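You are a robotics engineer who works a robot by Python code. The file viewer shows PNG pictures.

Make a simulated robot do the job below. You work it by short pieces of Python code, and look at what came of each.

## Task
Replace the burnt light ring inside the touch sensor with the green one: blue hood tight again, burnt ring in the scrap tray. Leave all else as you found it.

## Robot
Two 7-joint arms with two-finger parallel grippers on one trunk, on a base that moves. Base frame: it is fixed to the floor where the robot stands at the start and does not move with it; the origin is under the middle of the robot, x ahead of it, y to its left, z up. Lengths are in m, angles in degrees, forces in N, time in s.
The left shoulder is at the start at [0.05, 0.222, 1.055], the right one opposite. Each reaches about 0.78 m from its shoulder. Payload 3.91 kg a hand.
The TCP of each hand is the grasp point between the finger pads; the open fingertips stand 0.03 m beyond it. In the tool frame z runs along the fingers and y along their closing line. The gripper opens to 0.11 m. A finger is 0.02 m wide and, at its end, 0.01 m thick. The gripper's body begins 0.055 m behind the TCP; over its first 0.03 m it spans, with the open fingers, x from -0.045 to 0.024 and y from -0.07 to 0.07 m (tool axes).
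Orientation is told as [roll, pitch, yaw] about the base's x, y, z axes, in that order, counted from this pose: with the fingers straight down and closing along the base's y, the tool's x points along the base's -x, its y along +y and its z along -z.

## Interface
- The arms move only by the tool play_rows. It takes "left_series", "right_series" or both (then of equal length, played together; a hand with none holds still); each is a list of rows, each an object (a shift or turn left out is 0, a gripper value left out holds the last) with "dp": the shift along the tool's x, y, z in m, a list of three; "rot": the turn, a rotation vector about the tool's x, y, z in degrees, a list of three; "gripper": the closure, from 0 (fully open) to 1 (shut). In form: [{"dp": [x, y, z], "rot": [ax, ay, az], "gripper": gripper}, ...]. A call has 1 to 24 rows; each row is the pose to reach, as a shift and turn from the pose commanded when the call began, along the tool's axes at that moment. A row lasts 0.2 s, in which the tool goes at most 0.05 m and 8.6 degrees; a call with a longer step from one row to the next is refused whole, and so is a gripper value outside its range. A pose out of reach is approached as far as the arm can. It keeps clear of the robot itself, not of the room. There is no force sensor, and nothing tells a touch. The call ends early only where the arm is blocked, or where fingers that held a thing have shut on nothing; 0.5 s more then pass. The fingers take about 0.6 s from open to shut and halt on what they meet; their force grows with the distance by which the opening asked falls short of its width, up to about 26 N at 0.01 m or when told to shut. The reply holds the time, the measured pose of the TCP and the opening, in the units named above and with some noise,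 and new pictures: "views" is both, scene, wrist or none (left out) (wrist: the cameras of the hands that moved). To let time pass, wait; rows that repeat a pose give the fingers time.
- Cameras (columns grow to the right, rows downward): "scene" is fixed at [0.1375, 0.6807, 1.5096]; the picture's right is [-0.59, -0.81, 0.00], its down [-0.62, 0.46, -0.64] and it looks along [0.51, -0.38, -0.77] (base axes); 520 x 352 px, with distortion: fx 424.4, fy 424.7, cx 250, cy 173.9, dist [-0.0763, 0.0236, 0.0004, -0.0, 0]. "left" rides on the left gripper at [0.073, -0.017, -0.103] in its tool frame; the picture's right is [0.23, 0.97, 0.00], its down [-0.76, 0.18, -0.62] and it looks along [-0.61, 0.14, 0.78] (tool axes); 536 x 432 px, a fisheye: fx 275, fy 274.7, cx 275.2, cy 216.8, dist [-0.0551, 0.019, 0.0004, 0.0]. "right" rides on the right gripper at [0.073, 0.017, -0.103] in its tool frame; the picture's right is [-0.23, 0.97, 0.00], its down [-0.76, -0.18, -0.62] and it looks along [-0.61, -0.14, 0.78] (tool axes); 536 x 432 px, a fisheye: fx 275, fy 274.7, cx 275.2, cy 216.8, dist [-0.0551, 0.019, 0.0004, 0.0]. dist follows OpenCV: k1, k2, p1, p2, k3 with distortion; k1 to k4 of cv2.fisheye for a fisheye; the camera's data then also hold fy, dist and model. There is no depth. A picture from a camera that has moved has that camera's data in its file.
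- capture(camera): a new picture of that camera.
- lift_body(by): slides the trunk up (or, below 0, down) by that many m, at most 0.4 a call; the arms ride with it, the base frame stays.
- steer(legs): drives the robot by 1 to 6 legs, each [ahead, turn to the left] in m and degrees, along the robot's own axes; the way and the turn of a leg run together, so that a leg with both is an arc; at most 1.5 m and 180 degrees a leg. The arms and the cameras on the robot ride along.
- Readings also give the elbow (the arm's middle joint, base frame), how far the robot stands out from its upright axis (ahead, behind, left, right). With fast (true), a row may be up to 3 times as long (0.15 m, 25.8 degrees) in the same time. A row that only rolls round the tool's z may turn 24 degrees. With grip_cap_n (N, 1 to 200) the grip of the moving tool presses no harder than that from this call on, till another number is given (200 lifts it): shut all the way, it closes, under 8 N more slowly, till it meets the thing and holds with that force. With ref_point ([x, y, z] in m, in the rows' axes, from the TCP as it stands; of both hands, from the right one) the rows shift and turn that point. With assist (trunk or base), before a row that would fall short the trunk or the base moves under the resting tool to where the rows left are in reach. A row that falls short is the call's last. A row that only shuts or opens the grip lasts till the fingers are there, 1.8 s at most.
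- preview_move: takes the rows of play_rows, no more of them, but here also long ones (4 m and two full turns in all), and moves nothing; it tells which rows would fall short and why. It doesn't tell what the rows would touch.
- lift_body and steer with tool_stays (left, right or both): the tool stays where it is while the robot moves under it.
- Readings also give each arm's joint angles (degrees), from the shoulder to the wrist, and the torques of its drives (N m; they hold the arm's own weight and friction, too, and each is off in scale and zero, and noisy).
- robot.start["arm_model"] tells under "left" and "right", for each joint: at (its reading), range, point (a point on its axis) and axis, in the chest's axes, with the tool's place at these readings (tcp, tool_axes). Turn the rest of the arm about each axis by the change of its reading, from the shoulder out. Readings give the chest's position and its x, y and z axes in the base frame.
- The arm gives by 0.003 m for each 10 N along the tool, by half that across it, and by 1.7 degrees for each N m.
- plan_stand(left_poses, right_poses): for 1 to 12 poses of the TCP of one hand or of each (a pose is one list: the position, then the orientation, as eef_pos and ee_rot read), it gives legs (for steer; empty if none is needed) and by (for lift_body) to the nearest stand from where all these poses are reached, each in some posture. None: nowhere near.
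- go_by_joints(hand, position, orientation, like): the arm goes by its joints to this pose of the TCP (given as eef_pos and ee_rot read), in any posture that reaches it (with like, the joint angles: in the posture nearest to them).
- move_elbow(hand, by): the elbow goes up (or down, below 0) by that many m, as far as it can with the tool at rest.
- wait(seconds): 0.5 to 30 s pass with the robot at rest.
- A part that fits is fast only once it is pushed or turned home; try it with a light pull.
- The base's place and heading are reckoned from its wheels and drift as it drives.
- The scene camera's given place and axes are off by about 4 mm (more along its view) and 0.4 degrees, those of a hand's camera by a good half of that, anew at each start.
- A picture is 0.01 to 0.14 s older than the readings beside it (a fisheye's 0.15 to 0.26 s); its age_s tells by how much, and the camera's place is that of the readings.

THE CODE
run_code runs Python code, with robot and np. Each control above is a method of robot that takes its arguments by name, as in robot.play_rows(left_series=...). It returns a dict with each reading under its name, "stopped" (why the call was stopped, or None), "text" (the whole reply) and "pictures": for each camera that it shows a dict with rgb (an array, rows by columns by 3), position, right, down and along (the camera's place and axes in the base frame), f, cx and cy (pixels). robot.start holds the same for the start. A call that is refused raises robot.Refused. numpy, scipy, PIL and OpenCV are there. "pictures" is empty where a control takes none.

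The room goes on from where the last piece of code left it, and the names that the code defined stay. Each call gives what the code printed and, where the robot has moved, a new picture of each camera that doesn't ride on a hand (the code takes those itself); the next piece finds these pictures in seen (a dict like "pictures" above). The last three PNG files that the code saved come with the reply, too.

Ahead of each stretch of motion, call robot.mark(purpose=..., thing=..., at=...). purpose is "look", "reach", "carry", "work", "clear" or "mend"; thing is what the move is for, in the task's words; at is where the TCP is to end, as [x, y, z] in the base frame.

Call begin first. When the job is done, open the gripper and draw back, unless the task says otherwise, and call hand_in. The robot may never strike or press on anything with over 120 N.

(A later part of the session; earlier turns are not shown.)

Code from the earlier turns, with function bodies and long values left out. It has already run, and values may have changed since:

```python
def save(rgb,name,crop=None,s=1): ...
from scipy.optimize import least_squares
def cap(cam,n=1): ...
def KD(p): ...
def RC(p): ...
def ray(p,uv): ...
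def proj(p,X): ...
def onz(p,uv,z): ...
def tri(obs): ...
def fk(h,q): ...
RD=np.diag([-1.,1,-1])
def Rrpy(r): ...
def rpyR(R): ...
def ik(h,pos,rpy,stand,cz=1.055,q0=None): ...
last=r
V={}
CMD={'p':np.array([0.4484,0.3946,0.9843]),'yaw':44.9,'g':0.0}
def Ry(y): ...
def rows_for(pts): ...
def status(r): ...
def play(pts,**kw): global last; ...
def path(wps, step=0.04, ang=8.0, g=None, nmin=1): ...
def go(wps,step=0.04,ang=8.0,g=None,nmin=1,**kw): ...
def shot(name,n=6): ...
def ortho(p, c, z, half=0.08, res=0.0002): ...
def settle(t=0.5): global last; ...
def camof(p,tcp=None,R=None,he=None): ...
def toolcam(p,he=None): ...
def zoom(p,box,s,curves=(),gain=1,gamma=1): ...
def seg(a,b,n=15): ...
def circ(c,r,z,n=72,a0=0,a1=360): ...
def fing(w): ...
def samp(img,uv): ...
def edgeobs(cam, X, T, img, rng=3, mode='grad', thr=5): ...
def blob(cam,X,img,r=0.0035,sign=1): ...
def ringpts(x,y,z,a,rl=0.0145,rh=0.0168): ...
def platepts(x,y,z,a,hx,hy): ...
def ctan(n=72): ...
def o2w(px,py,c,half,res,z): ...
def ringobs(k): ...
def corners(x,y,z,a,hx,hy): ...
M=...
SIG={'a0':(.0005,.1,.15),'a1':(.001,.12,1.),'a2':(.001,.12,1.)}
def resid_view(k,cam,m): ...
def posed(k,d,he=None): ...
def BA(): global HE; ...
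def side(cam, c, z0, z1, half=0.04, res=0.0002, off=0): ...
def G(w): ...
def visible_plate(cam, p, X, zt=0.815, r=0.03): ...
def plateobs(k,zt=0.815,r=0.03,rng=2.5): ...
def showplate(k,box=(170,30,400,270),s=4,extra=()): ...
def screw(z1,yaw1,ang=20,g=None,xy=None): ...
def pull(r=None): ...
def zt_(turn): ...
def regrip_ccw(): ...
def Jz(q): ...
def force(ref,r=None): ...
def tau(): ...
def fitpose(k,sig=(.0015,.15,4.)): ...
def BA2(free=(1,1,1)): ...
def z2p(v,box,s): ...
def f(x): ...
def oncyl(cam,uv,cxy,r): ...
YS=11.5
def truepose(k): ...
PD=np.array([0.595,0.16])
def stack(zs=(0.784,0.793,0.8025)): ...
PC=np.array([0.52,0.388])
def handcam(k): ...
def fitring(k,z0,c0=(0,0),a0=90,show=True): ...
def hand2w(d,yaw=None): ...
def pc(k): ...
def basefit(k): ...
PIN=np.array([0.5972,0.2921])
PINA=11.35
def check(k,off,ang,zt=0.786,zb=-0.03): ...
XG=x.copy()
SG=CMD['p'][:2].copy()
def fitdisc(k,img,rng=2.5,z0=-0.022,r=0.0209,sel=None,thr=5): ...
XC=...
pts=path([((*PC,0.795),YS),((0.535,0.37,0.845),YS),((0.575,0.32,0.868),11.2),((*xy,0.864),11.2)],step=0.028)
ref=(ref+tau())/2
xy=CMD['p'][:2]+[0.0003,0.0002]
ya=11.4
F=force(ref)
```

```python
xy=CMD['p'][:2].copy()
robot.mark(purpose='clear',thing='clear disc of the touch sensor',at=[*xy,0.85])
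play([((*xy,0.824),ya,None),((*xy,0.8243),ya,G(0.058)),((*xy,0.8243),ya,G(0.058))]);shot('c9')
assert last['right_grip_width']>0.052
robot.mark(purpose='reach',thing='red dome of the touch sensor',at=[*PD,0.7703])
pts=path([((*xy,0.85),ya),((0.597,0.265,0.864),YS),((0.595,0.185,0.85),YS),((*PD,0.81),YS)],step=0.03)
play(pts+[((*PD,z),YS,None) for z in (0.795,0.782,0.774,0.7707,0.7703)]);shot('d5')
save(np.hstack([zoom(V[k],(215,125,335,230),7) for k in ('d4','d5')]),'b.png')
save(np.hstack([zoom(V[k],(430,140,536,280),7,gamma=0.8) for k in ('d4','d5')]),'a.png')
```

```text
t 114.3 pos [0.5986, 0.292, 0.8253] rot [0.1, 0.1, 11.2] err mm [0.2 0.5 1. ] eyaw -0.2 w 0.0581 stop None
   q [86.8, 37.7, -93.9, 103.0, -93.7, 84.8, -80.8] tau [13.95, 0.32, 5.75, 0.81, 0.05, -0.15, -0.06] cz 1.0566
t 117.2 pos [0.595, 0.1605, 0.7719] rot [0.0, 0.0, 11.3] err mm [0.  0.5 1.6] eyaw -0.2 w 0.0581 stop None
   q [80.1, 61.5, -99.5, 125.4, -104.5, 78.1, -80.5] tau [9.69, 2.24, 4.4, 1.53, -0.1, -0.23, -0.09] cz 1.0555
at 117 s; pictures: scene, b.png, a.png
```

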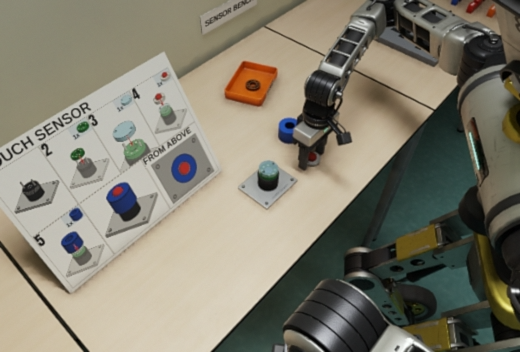

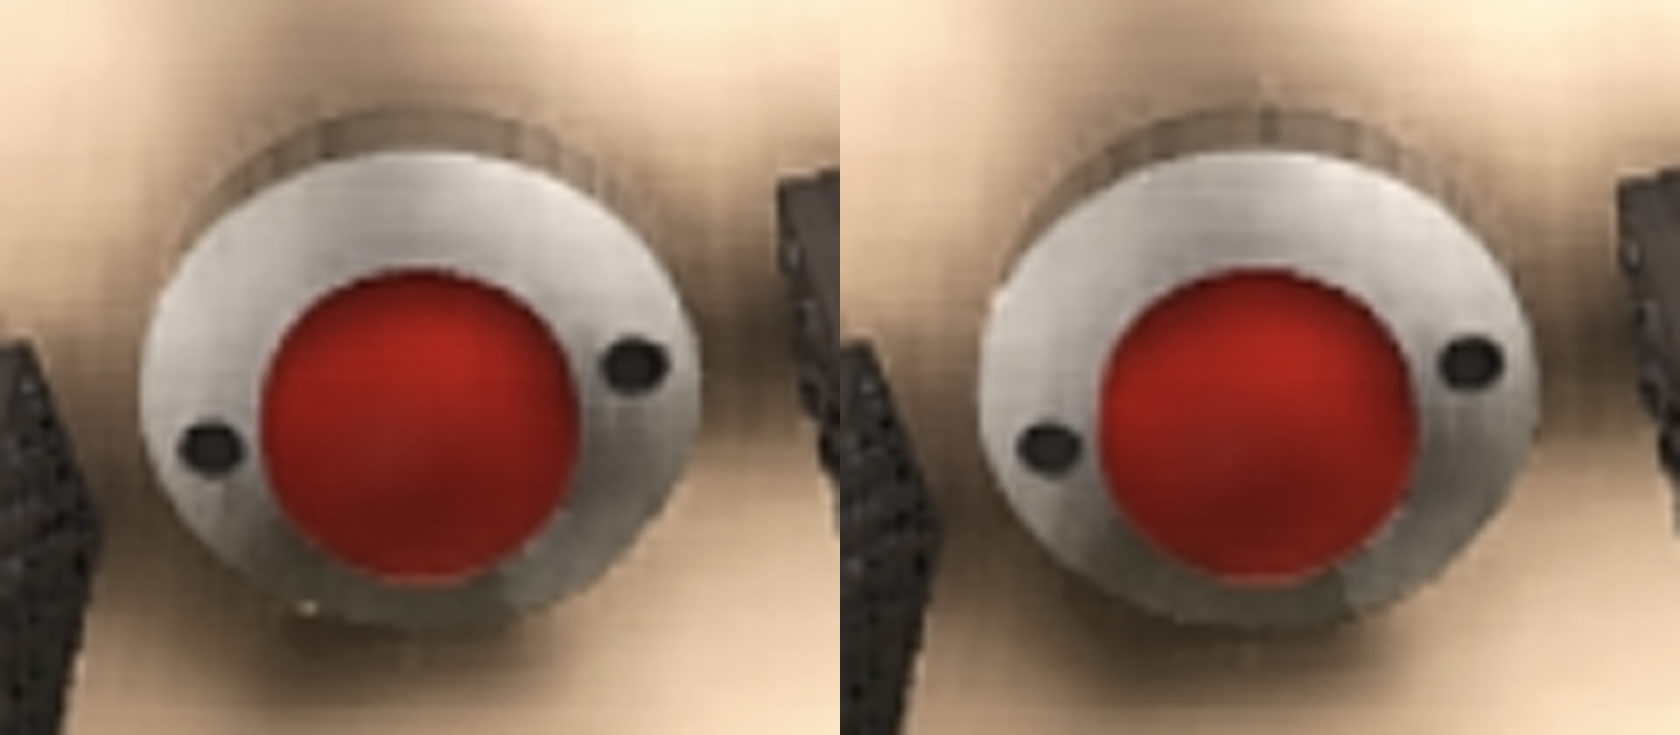

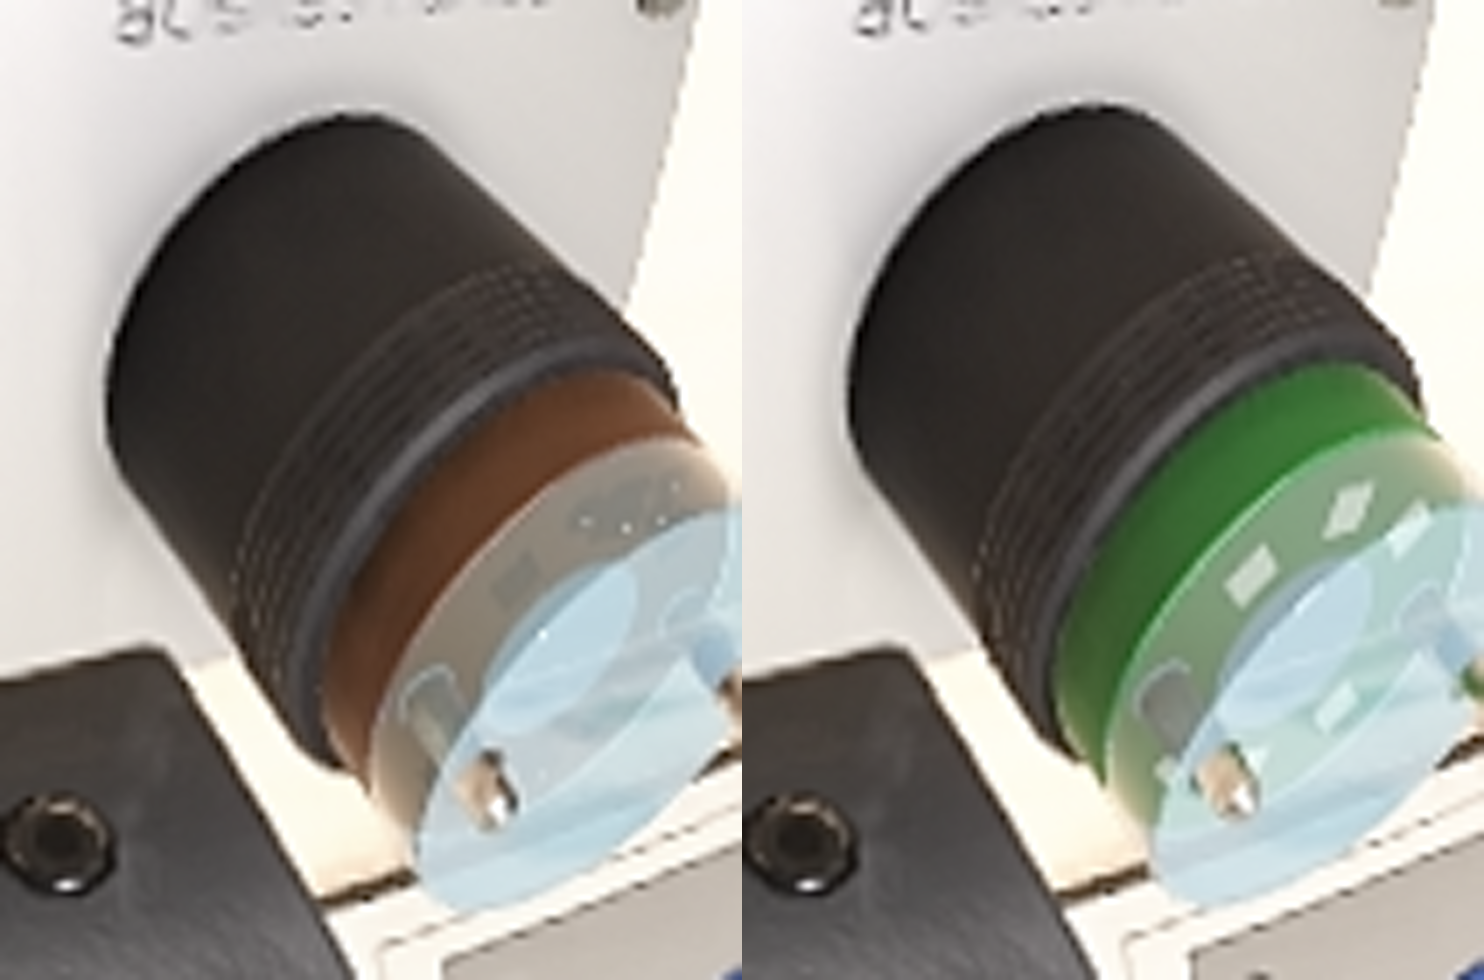

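```python
play([(CMD['p'],YS,1.0)]);shot('d6')
assert 0.039<last['right_grip_width']<0.045
def domefit(k):
    cam=handcam(k);U=np.array([blob(cam,(0,s*0.0164,-0.0218),cam['rgb'][...,1],0.0034,-1)[0] for s in (1,-1)]);P=onz(cam,U,-0.0218)
    a=np.degrees(np.arctan2(*(P[0]-P[1])[1::-1]))-90;print(k,np.round(U,2).tolist(),np.round(P.mean(0)*1e3,2),np.linalg.norm(P[0]-P[1]),a);return P.mean(0),a
XD,AD=domefit('d6');ya=float(np.clip(PINA-AD,10.8,11.9))
xy=SG+[0.0001,0.0001]-hand2w(XD[:2]-XG[:2])
robot.mark(purpose='carry',thing='red dome of the touch sensor',at=[*xy,0.833])
pts=path([((*PD,0.80),YS),((0.595,0.185,0.85),YS),((0.597,0.25,0.87),ya),((*xy,0.864),ya)],step=0.028)
play(pts+[((*xy,z),ya,None) for z in (0.856,0.848,0.8435,0.8421,0.842)])
e,ea=check('d7',XD,AD,0.804,-0.031);domefit('d7')
save(showplate('d7',(170,50,390,240),5),'a.png')
```

```text
t 118.4 pos [0.595, 0.1604, 0.7717] rot [0.1, 0.1, 11.7] err mm [0.  0.4 1.4] eyaw 0.2 w 0.042 stop None
   q [80.1, 61.5, -99.5, 125.4, -104.5, 78.0, -80.9] tau [9.69, 1.54, 4.59, 1.6, 0.01, -0.15, 0.0] cz 1.0555
d6 [[305.5, 176.95], [244.75, 188.82]] [-3.00e-01  2.00e-02 -2.18e+01] 0.032846750502201115 -0.18967913344057763
t 121.2 pos [0.5984, 0.2908, 0.8434] rot [0.1, 0.1, 11.6] err mm [ 0.9 -0.4  1.4] eyaw 0.1 w 0.042 stop None
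   q [90.1, 37.8, -93.8, 103.6, -90.7, 86.2, -80.9] tau [13.52, 0.07, 5.33, 0.15, -0.03, -0.18, -0.06] cz 1.0527
d7 true [0.5974 0.292  0.843 ] [ 0.14  0.12 11.6 ] true-cmd mm [-0.09  0.74  1.03]
part-pins mm [-0.23 -0.09] deg 0.06 bottom z 0.8120 (base vs plate [ 0.05 -0.03] )
d7 [[305.24, 176.85], [244.57, 188.63]] [ -0.41  -0.07 -21.8 ] 0.03278819496134177 -0.27779196503463766
at 121 s; pictures: scene, a.png
```

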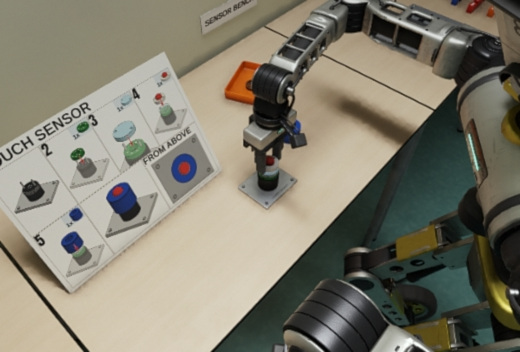

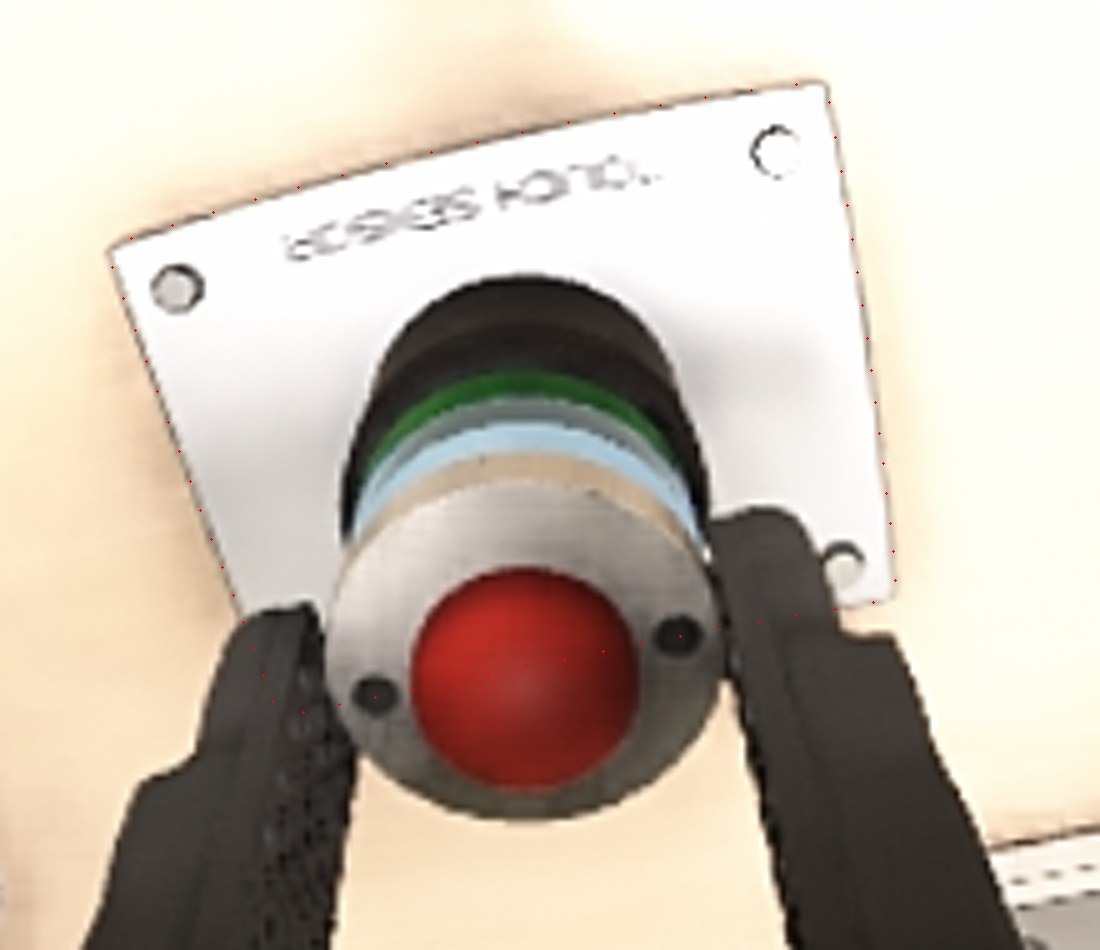

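```python
ref=(2*ref+tau())/3
xy=CMD['p'][:2]+[0.0002,0.0001]
play([((*xy,z),ya,None) for z in (0.8403,0.8386,0.837,0.8352,0.8333,0.8316,0.8311,0.831)]);print(force(ref))
e,ea=check('d8',XD,AD,0.804,-0.031);domefit('d8')
save(np.hstack([zoom(V[k],(200,80,350,230),6,gamma=0.8) for k in ('d1','d8')]),'a.png')
```

```text
t 122.9 pos [0.5982, 0.2905, 0.8343] rot [0.1, 0.1, 11.7] err mm [ 0.5 -0.8  3.3] eyaw 0.2 w 0.042 stop None
   q [89.1, 37.7, -94.3, 103.4, -91.8, 85.4, -80.9] tau [12.37, 0.49, 4.32, 0.63, -0.12, -0.29, -0.05] cz 1.0527
[ 0.2  0.7 -3.9]
d8 true [0.5976 0.2916 0.8339] [ 0.14  0.11 11.64] true-cmd mm [-0.09  0.31  2.92]
part-pins mm [ 0.01 -0.43] deg 0.10 bottom z 0.8029 (base vs plate [-0.01 -0.02] )
d8 [[304.91, 177.03], [244.74, 188.96]] [ -0.26  -0.15 -21.8 ] 0.03257215920435347 -0.013148736343254086
at 123 s; pictures: scene, a.png
```

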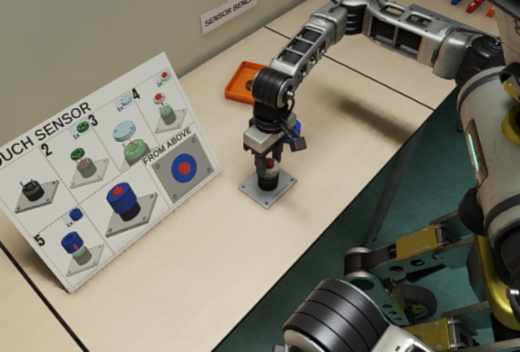

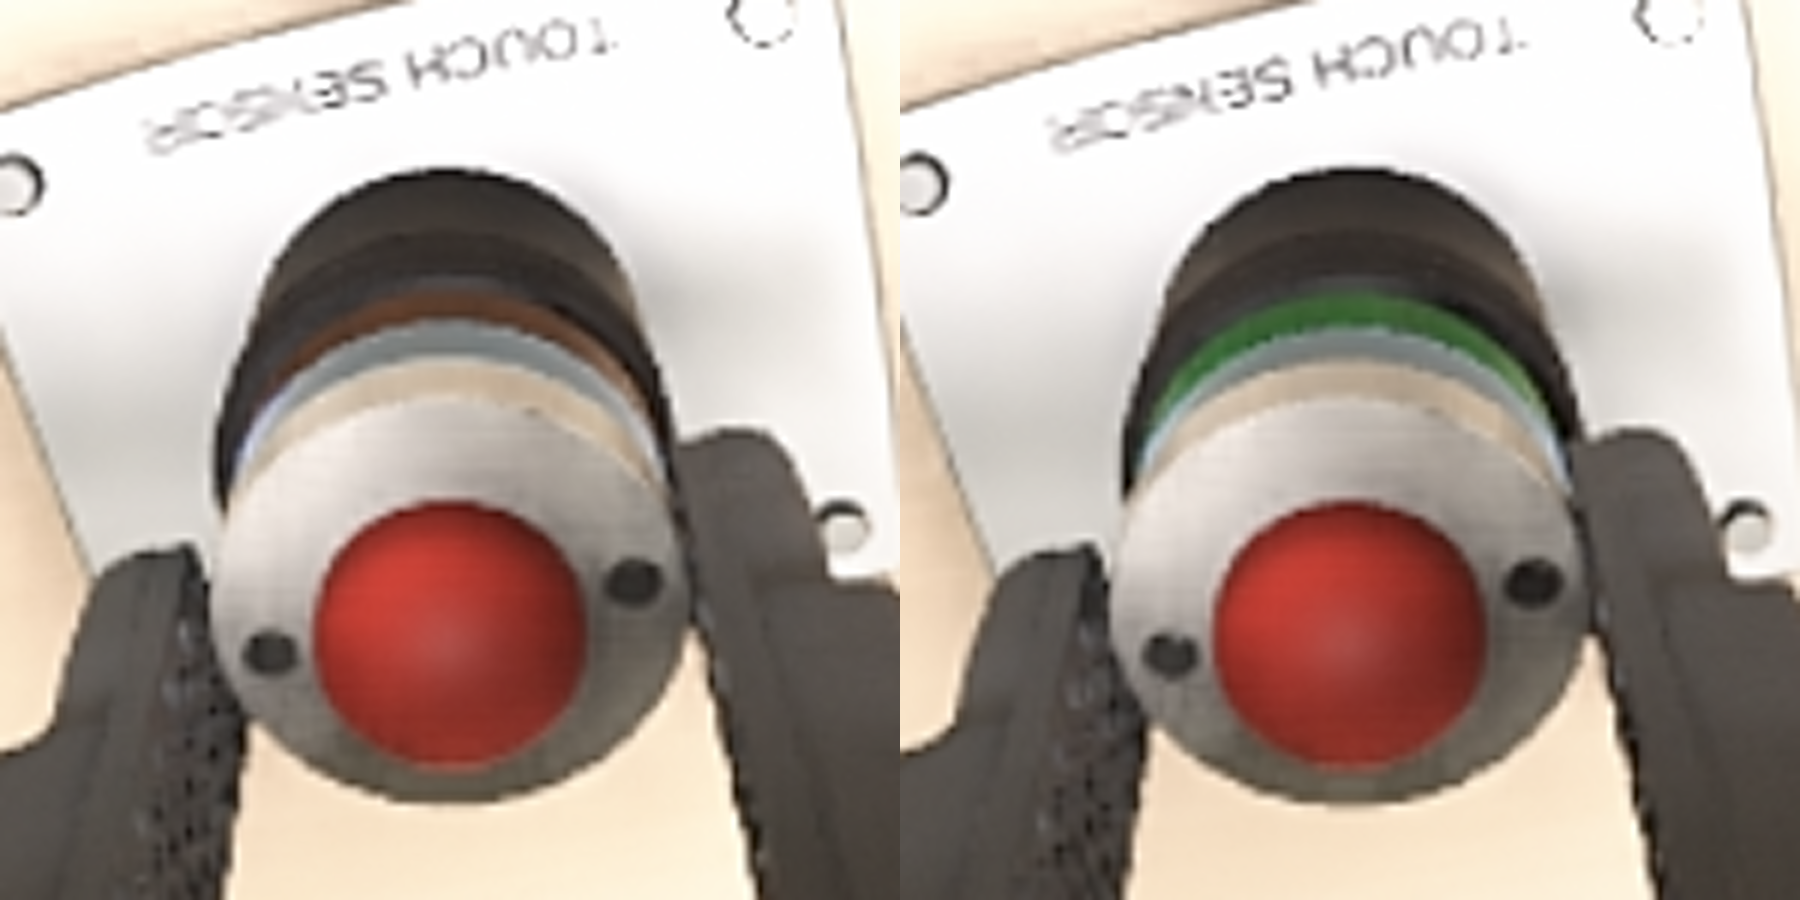

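```python
xy=CMD['p'][:2].copy()
robot.mark(purpose='clear',thing='red dome of the touch sensor',at=[*xy,0.87])
play([((*xy,0.833),ya,None),((*xy,0.8333),ya,G(0.076)),((*xy,0.8333),ya,G(0.076))]);shot('d9')
assert last['right_grip_width']>0.06
YH=74
robot.mark(purpose='reach',thing='blue hood',at=[0.6908,0.1513,0.776])
ph=np.array([0.6908,0.1513])
pts=path([((*xy,0.868),ya),((0.62,0.257,0.878),28),((0.68,0.168,0.855),68),((*ph,0.83),YH)],step=0.03)
play(pts+[((*ph,z),YH,None) for z in (0.821,0.8162,0.8151,0.815)]);shot('k0')
def fithood(k,z0):
    cam=handcam(k);x=np.array([0,0,z0]);im=cam['rgb'];an=np.linspace(0,360,72,endpoint=False);rel=np.abs((an+13+180)%360-180)
    for rng in (6,2.5):
        u,n,ok=edgeobs(cam,circ(x[:2],M['hr'],x[2]),ctan(),im[...,2],rng);u2,n2,ok2=edgeobs(cam,circ(x[:2],M['hr'],x[2]),ctan(),im[...,1],rng)
        far=rel<95;u[far]=u2[far];ok[far]=ok2[far]
        s=least_squares(lambda x:np.r_[((proj(cam,circ(x[:2],M['hr'],x[2]))-u)*n).sum(1)[ok]/0.6,(x[2]-z0)/0.0006],x,x_scale='jac',loss='soft_l1');x=s.x
    print(k,'hood in hand mm',np.round(x*1e3,2),'rms %.2f'%np.sqrt(np.mean(s.fun**2)),ok.sum());return x,zoom(cam,(195,95,355,260),5,[(circ(x,M['hr'],x[2]),(255,255,0))])
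fithood('h11',0.0);fithood('h0',0.0015);x,im=fithood('k0',-0.038);save(im,'a.png');save(V['k0']['rgb'],'b.png',None,2)
```

```text
t 123.8 pos [0.5981, 0.2906, 0.8342] rot [0.0, 0.1, 11.7] err mm [ 0.4 -0.7  0.9] eyaw 0.2 w 0.0759 stop None
   q [89.1, 37.7, -94.3, 103.5, -91.8, 85.4, -80.9] tau [14.55, 1.08, 5.25, 0.54, 0.03, -0.11, -0.02] cz 1.0526
t 127.1 pos [0.6912, 0.1514, 0.8171] rot [0.0, 0.0, 73.9] err mm [0.4 0.1 2.1] eyaw -0.1 w 0.0759 stop None
   q [86.0, 66.7, -94.6, 111.6, -94.6, 82.8, -163.7] tau [10.16, 1.31, 5.13, 0.97, -0.04, -0.17, -0.13] cz 1.055
h11 hood in hand mm [-1.33 -0.16  1.31] rms 1.44 70
h0 hood in hand mm [-0.5  -0.08  1.85] rms 1.25 66
k0 hood in hand mm [ -0.52  -0.11 -37.71] rms 0.86 72
at 127 s; pictures: scene, a.png, b.png
```

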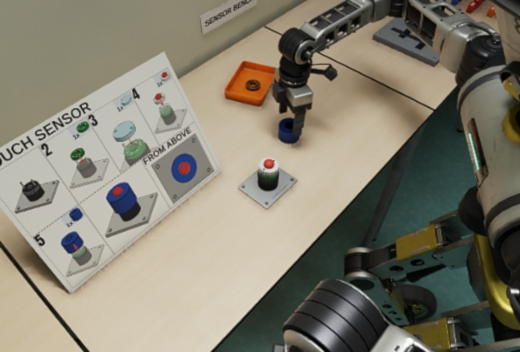

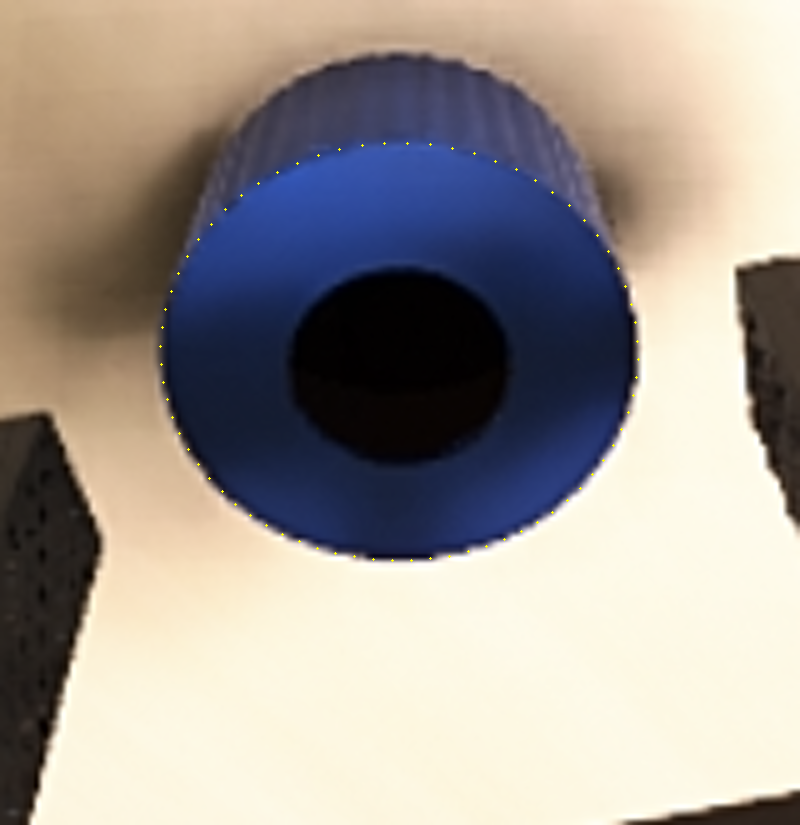

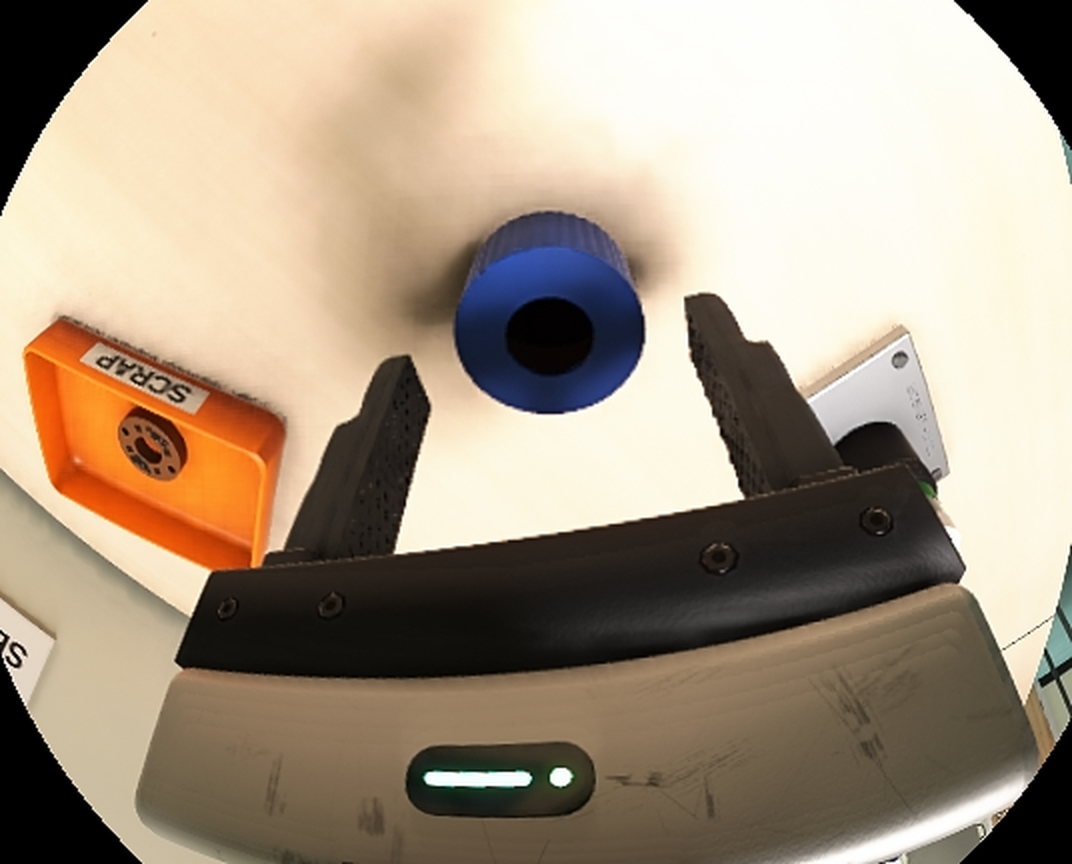

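```python
ph2=ph+hand2w((-0.0004,0))
play([((*ph2,z),YH,None) for z in (0.808,0.795,0.783,0.777,0.7758)])
play([(CMD['p'],YH,1.0)],grip_cap_n=200);shot('k1');XH,im=fithood('k1',0.0015)
assert 0.052<last['right_grip_width']<0.058
YT=92
xy=SG+[0.0001,0.0002]-hand2w(XH[:2],YT)
robot.mark(purpose='carry',thing='blue hood',at=[*xy,0.819])
pts=path([((*ph2,0.80),YH),((0.675,0.175,0.858),YH+4),((0.625,0.25,0.884),YT-4),((*xy,0.878),YT)],step=0.028)
play(pts+[((*xy,z),YT,None) for z in (0.870,0.862,0.8575,0.8561,0.856)])
def checkh(k):
    shot(k);V[k]['held']=(-0.003,0.039);plateobs(k,0.812,0.026);SIG[k]=(.0007,.12,.2);fitpose(k,SIG[k]);plateobs(k,0.812,0.026);fitpose(k,SIG[k]);t,R=truepose(k)
    xh,im=fithood(k,0.0015);c=t+R@RD@np.r_[xh[:2],-0.036];print('hood-axis mm',np.round((c[:2]-PIN)*1e3,2),'top z %.4f'%(t[2]+xh[2]));return c[:2]-PIN
e=checkh('k2');save(showplate('k2',(170,40,390,260),5,[(circ(PIN,0.0231,M['pz']),(255,0,0))]),'a.png')
```

```text
t 128.5 pos [0.6906, 0.1514, 0.7759] rot [0.0, -0.1, 73.9] err mm [-0.1  0.5  0.1] eyaw -0.1 w 0.0759 stop None
   q [83.5, 65.6, -99.2, 109.9, -97.8, 76.7, -163.6] tau [10.22, 1.4, 5.19, 0.96, -0.02, -0.18, -0.06] cz 1.0548
t 129.5 pos [0.6905, 0.1514, 0.7757] rot [0.0, -0.1, 73.9] err mm [-0.2  0.5 -0.1] eyaw -0.1 w 0.055 stop None
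   q [83.5, 65.6, -99.2, 109.8, -97.8, 76.7, -163.6] tau [10.4, 1.7, 5.07, 0.94, 0.02, -0.07, -0.07] cz 1.0548
k1 hood in hand mm [ 0.05 -0.13  1.8 ] rms 1.44 66
t 132.7 pos [0.5975, 0.2922, 0.857] rot [0.0, 0.1, 92.1] err mm [0.4 0.8 1. ] eyaw 0.1 w 0.055 stop None
   q [90.8, 37.7, -92.5, 103.8, -89.9, 88.0, -161.0] tau [13.25, 0.68, 5.1, 0.0, -0.03, -0.16, -0.04] cz 1.0558
k2 true [0.5964 0.2917 0.8562] [5.000e-02 1.200e-01 9.204e+01] true-cmd mm [-0.65  0.39  0.19]
k2 hood in hand mm [-0.02 -0.17  1.82] rms 1.44 66
hood-axis mm [-0.61 -0.44] top z 0.8580
at 133 s; pictures: scene, a.png
```

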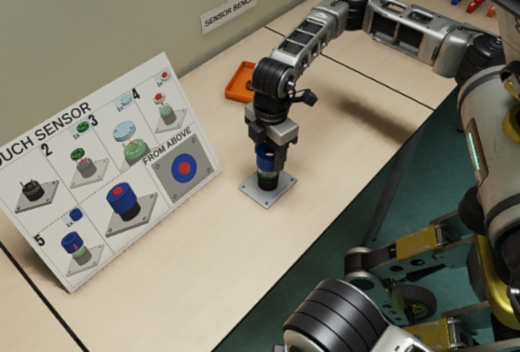

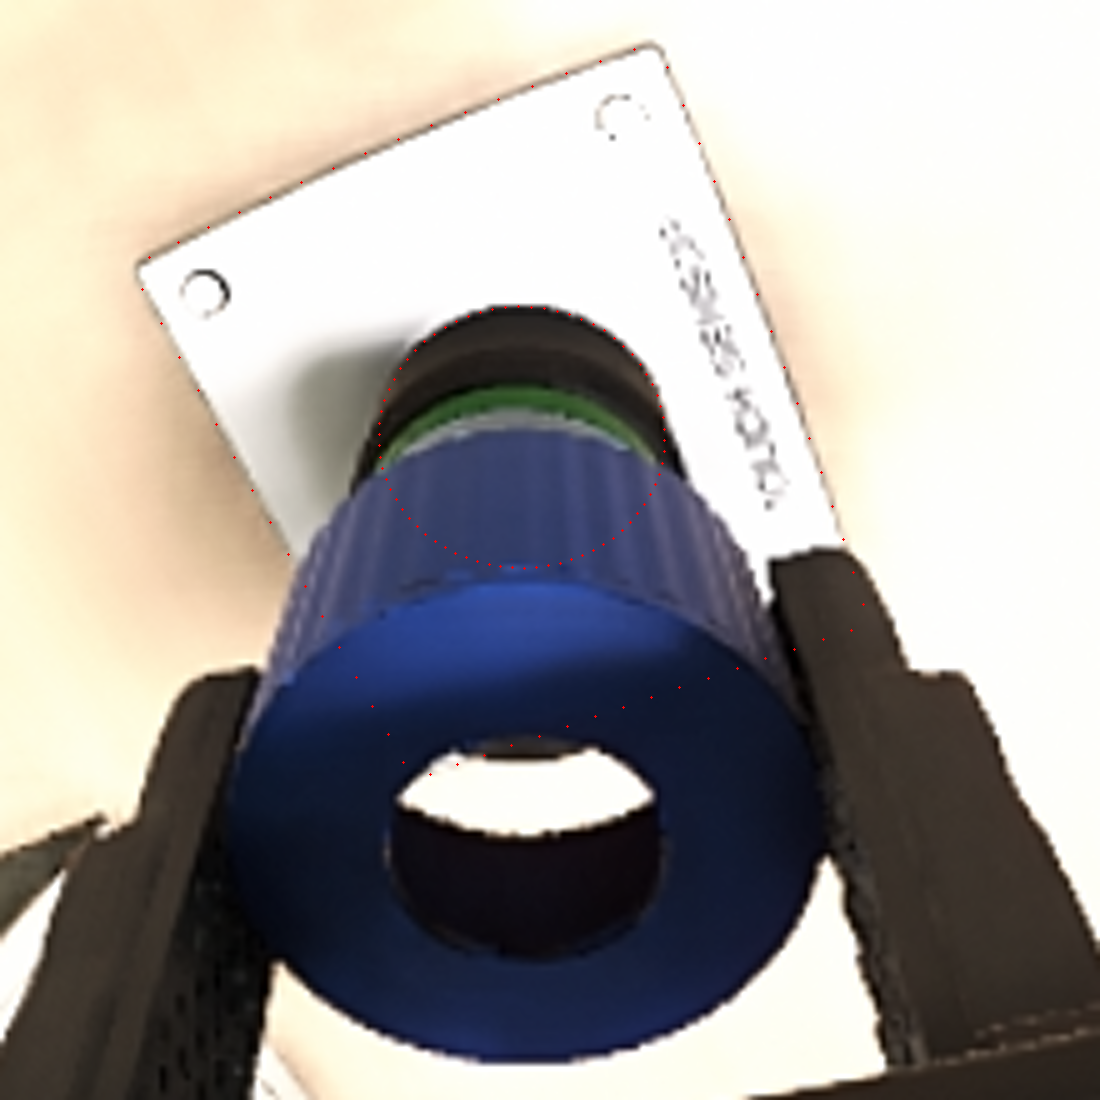

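```python
SH=CMD['p'][:2]+[0.0004,0.0004]
play([((*SH,z),YT,None) for z in (0.851,0.844,0.837,0.831,0.826,0.823,0.8205,0.8185,0.8172,0.817)]);print(force(ref))
e=checkh('k3');save(np.hstack([zoom(V[k],(190,90,360,260),5,gamma=0.8) for k in ('h8','k3')]),'a.png')
```

```text
t 134.8 pos [0.5987, 0.2917, 0.8192] rot [0.0, 0.2, 92.1] err mm [ 1.2 -0.1  2.2] eyaw 0.1 w 0.055 stop None
   q [86.8, 37.3, -94.6, 102.9, -93.9, 84.4, -161.2] tau [13.63, 0.89, 5.54, 1.05, -0.21, -0.38, -0.05] cz 1.0559
[ 0.4  1.2 -0.5]
k3 true [0.5986 0.2921 0.8192] [ 0.    0.19 92.1 ] true-cmd mm [1.14 0.34 2.23]
k3 hood in hand mm [-0.3  -0.01  1.99] rms 1.33 66
hood-axis mm [ 1.46 -0.42] top z 0.8212
at 135 s; pictures: scene, a.png
```

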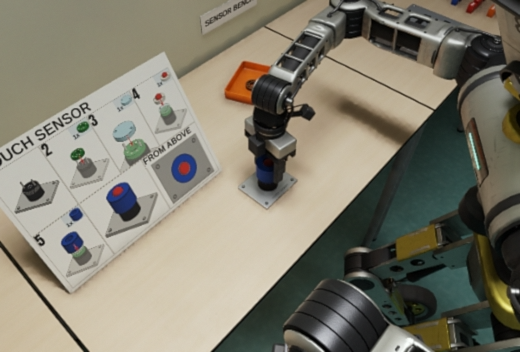

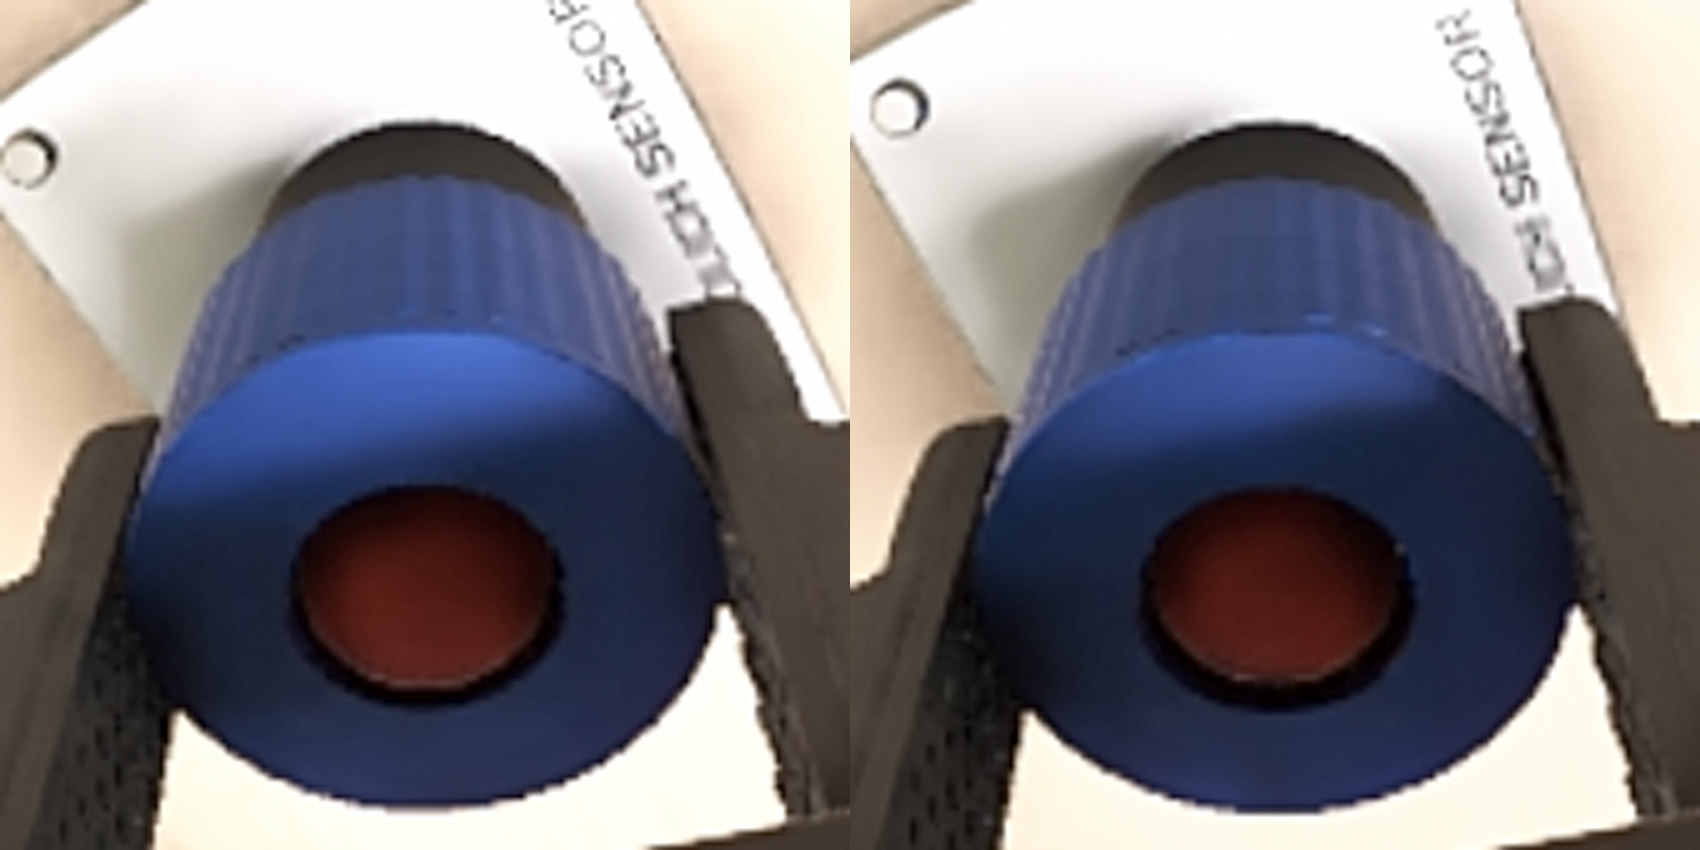

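```python
SH=np.array([0.5972,0.2918])
robot.mark(purpose='work',thing='blue hood',at=[*SH,0.813])
play([((*SH,0.8157),YT,None)]+[((*SH,0.8157-0.002*a/360),YT-a,None) for a in (5,15,30,45,60,75,90)]);print(force(ref))
play(path([((*SH,0.8145),-232)],ang=20));print(force(ref));TURN=1116-324
shot('k4');save(np.hstack([zoom(V[k],(190,90,360,260),5,gamma=0.8) for k in ('h6','k4')]),'a.png')
```

```text
t 136.9 pos [0.5987, 0.2917, 0.8187] rot [0.2, 0.1, 1.9] err mm [ 1.5 -0.1  3.5] eyaw -0.1 w 0.055 stop None
   q [84.7, 37.5, -92.3, 102.9, -95.2, 85.5, -71.4] tau [11.16, 1.08, 4.22, 0.52, -0.18, -0.45, 0.0] cz 1.0569
[ 0.3  1.6 -5.9]
t 139.8 pos [0.5975, 0.2921, 0.8172] rot [0.0, 0.1, 128.1] err mm [0.3 0.3 2.7] eyaw 0.1 w 0.055 stop None
   q [79.4, 37.3, -85.3, 102.9, -98.6, 90.3, 162.1] tau [11.74, 0.87, 4.75, 0.77, -0.15, -0.2, -0.01] cz 1.0536
[ 0.3  0.4 -3.5]
at 140 s; pictures: scene, a.png
```

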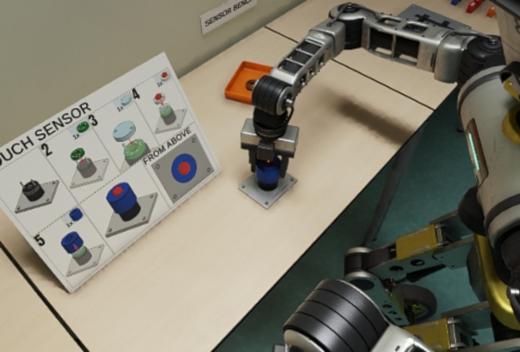

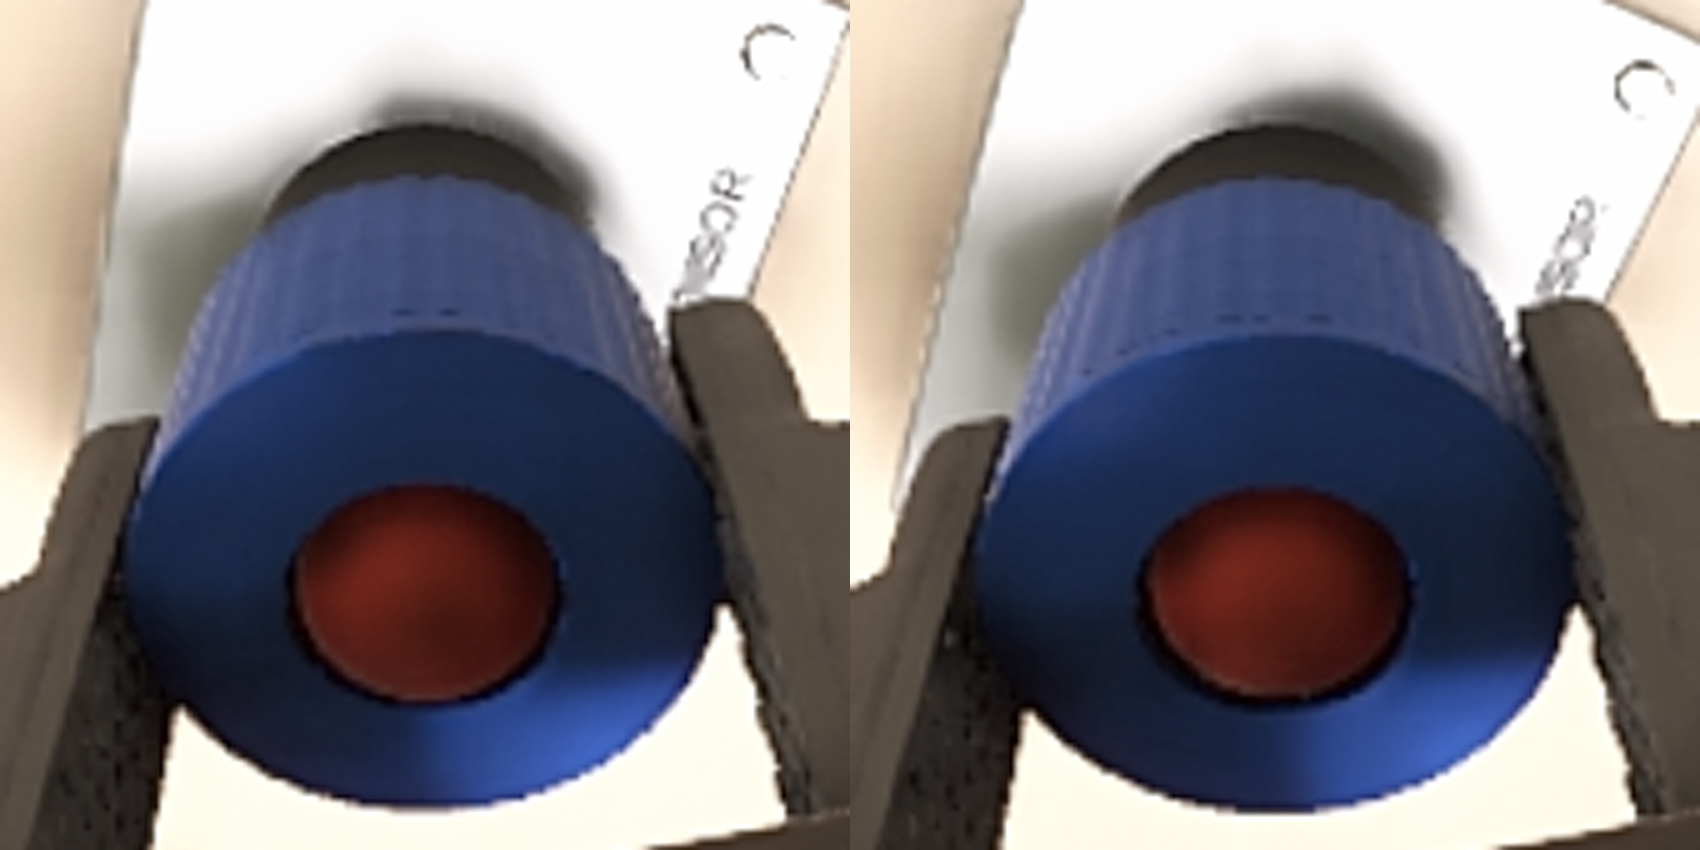

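```python
def regrip_cw(y1=YT):
    z=zt_(TURN)-0.0005
    play([((*SH,z),CMD['yaw'],G(0.072))])
    assert last['right_grip_width']>0.062
    play(path([((*SH,z),y1)],ang=23))
    play([(CMD['p'],CMD['yaw'],1.0)])
regrip_cw();TURN-=324
play(path([((*SH,zt_(TURN)-0.0012),-232)],ang=20));print(TURN,force(ref),last['right_elbow'])
assert abs(last['right_joint torques'][6])<0.3
regrip_cw();shot('k5');TURN-=324
play(path([((*SH,zt_(TURN)-0.0012),-232)],ang=20));print(TURN,force(ref),last['right_elbow'])
shot('k6');save(np.hstack([zoom(V[k],(190,90,360,260),5,gamma=0.8) for k in ('h0','k6')]),'a.png')
```

```text
t 140.3 pos [0.5975, 0.2921, 0.8172] rot [0.1, 0.1, 128.0] err mm [0.3 0.3 0.3] eyaw 0.0 w 0.072 stop None
   q [79.4, 37.3, -85.3, 102.9, -98.6, 90.3, 162.1] tau [14.04, 1.02, 5.59, 1.08, -0.05, -0.13, -0.07] cz 1.0535
t 143.9 pos [0.5973, 0.2925, 0.8177] rot [0.2, -0.1, 92.1] err mm [0.1 0.7 0.8] eyaw 0.1 w 0.072 stop None
   q [86.0, 37.4, -94.1, 102.9, -94.4, 84.2, -161.4] tau [14.11, 0.4, 5.4, 0.37, 0.11, -0.07, -0.11] cz 1.0575
t 144.9 pos [0.5976, 0.2915, 0.8188] rot [0.1, 0.0, 92.2] err mm [ 0.4 -0.3  1.9] eyaw 0.2 w 0.0548 stop None
   q [86.0, 37.4, -94.1, 102.9, -94.4, 84.2, -161.5] tau [13.81, 0.91, 5.52, 0.63, 0.0, -0.12, -0.07] cz 1.0575
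t 148.9 pos [0.5969, 0.2918, 0.8168] rot [0.1, -0.1, 128.0] err mm [-0.3  0.   2.4] eyaw 0.0 w 0.0548 stop None
   q [79.5, 37.4, -86.0, 102.8, -98.5, 89.5, 162.1] tau [12.19, 0.96, 4.95, 1.3, -0.02, -0.3, -0.04] cz 1.0569
468 [-0.4  0.5 -2.5] [0.6772, 0.0153, 1.0116]
t 149.4 pos [0.5969, 0.2914, 0.8158] rot [0.1, -0.1, 127.9] err mm [-0.3 -0.4  0.7] eyaw -0.1 w 0.0719 stop None
   q [79.3, 37.4, -86.0, 102.8, -98.6, 89.4, 162.2] tau [13.62, 0.9, 5.36, 1.32, 0.0, -0.1, -0.09] cz 1.0568
t 153.0 pos [0.5975, 0.2929, 0.8169] rot [-0.2, 0.1, 92.2] err mm [0.3 1.1 1.8] eyaw 0.2 w 0.0719 stop None
   q [86.5, 37.2, -94.9, 102.9, -94.4, 84.0, -161.1] tau [14.21, 0.1, 5.4, 0.97, -0.04, -0.05, -0.05] cz 1.0565
t 153.9 pos [0.5975, 0.2928, 0.817] rot [-0.2, 0.1, 92.2] err mm [0.3 1.  1.9] eyaw 0.2 w 0.0553 stop None
   q [86.5, 37.2, -94.9, 102.9, -94.4, 84.0, -161.2] tau [14.09, 0.68, 5.39, 0.9, 0.03, -0.1, -0.06] cz 1.0565
t 157.9 pos [0.5969, 0.291, 0.8136] rot [-0.2, 0.1, 127.8] err mm [-0.3 -0.8  1. ] eyaw -0.2 w 0.0553 stop None
   q [78.6, 37.2, -85.2, 103.0, -99.6, 90.0, 162.4] tau [12.32, 0.49, 4.72, 0.8, -0.02, -0.13, 0.0] cz 1.0567
144 [-0.2 -0.1 -2.5] [0.6763, 0.0145, 1.0085]
at 158 s; pictures: scene, a.png
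```

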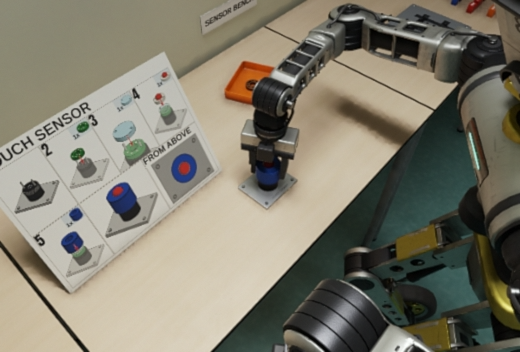

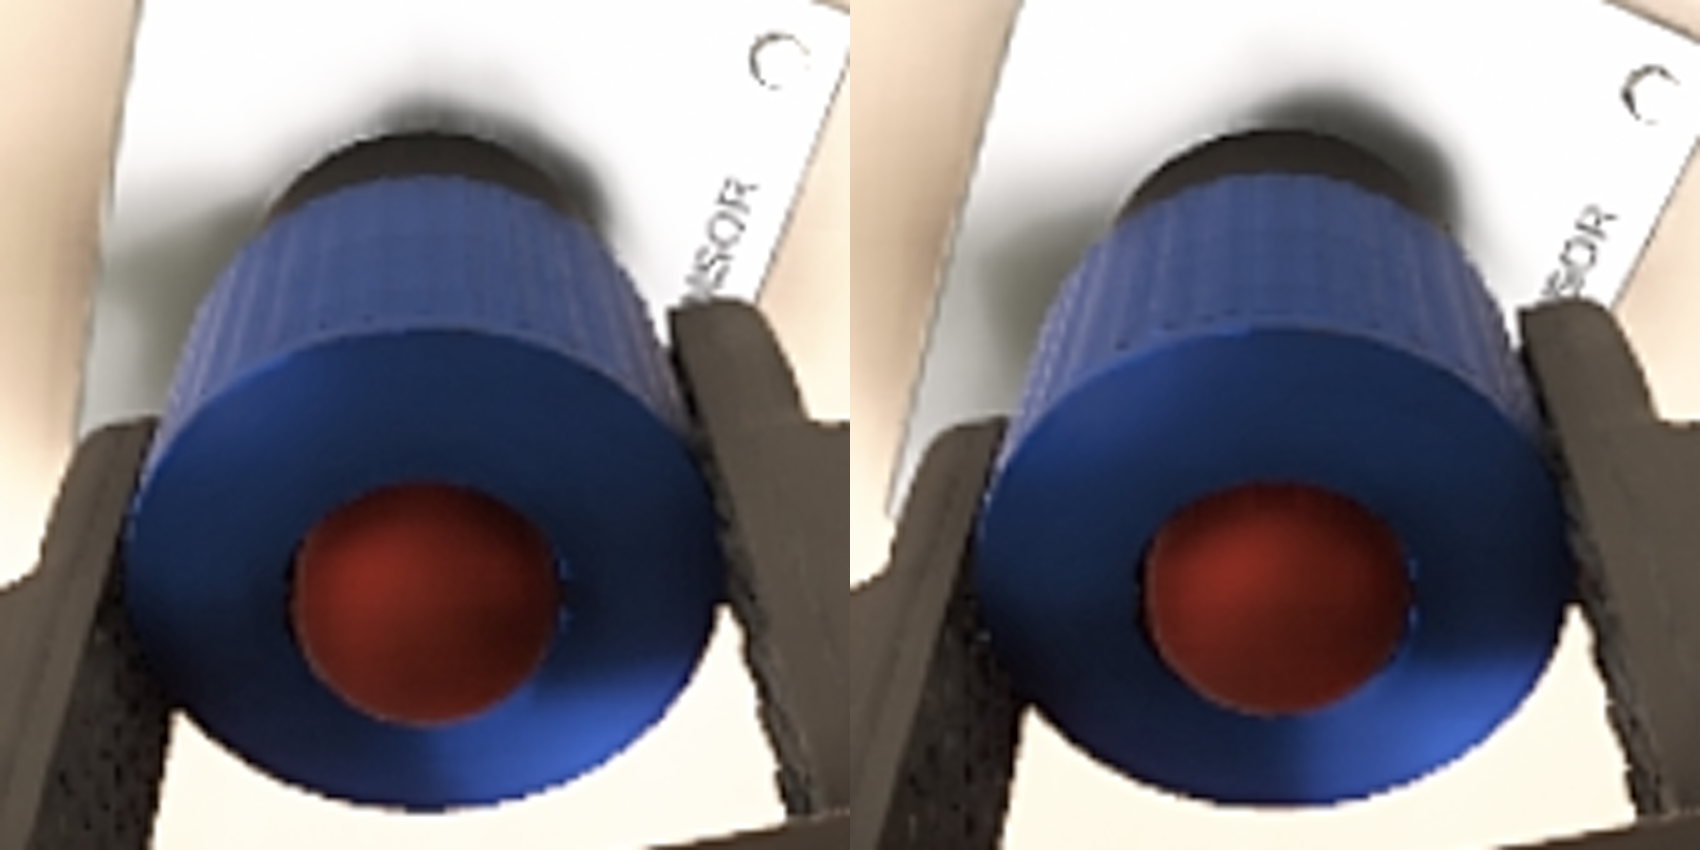

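```python
regrip_cw(-20);shot('k7')
play(path([((*SH,0.8125),-105)],ang=17));TURN-=85
while last['right_joint torques'][6]<0.12 and CMD['yaw']>-215:
    y=CMD['yaw'];play([((*SH,0.8123),y-6,None),((*SH,0.8123),y-12,None)]);TURN-=12;print('TURN',TURN)
shot('k8');save(np.hstack([zoom(V[k],(190,90,360,260),5,gamma=0.8) for k in ('k7','k8')]),'a.png')
```

```text
t 158.5 pos [0.5977, 0.2908, 0.814] rot [-0.2, 0.1, 127.8] err mm [ 0.5 -1.   0.7] eyaw -0.2 w 0.0718 stop None
   q [78.5, 37.2, -85.2, 103.0, -99.6, 90.0, 162.5] tau [14.55, 1.58, 5.57, 1.28, 0.01, -0.04, -0.11] cz 1.0566
t 161.2 pos [0.5977, 0.2917, 0.8143] rot [0.0, -0.1, -19.8] err mm [ 0.5 -0.1  1. ] eyaw 0.2 w 0.0718 stop None
   q [84.4, 37.2, -92.8, 102.6, -95.8, 85.0, -49.7] tau [14.28, 0.86, 5.58, 1.0, 0.05, -0.1, 0.0] cz 1.0575
t 162.1 pos [0.5978, 0.2919, 0.8132] rot [-0.1, -0.1, -19.9] err mm [ 0.6  0.1 -0.1] eyaw 0.1 w 0.0551 stop None
   q [84.3, 37.3, -92.8, 102.7, -95.8, 85.0, -49.4] tau [14.41, 0.73, 5.29, 0.84, -0.06, -0.19, -0.11] cz 1.0575
t 163.7 pos [0.5978, 0.2919, 0.8128] rot [-0.1, 0.0, -105.0] err mm [0.6 0.1 0.3] eyaw 0.0 w 0.0551 stop None
   q [82.1, 37.4, -90.1, 102.6, -97.0, 86.7, 35.4] tau [13.97, 1.07, 6.14, 0.35, -0.45, -0.43, 0.06] cz 1.0574
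t 164.5 pos [0.5977, 0.2919, 0.8127] rot [0.0, 0.0, -116.6] err mm [0.5 0.1 0.4] eyaw 0.4 w 0.0551 stop None
   q [81.7, 37.4, -89.5, 102.7, -97.3, 87.0, 47.0] tau [14.36, 1.3, 5.96, 0.47, -0.48, -0.41, 0.23] cz 1.0573
TURN 47
at 164 s; pictures: scene, a.png
```

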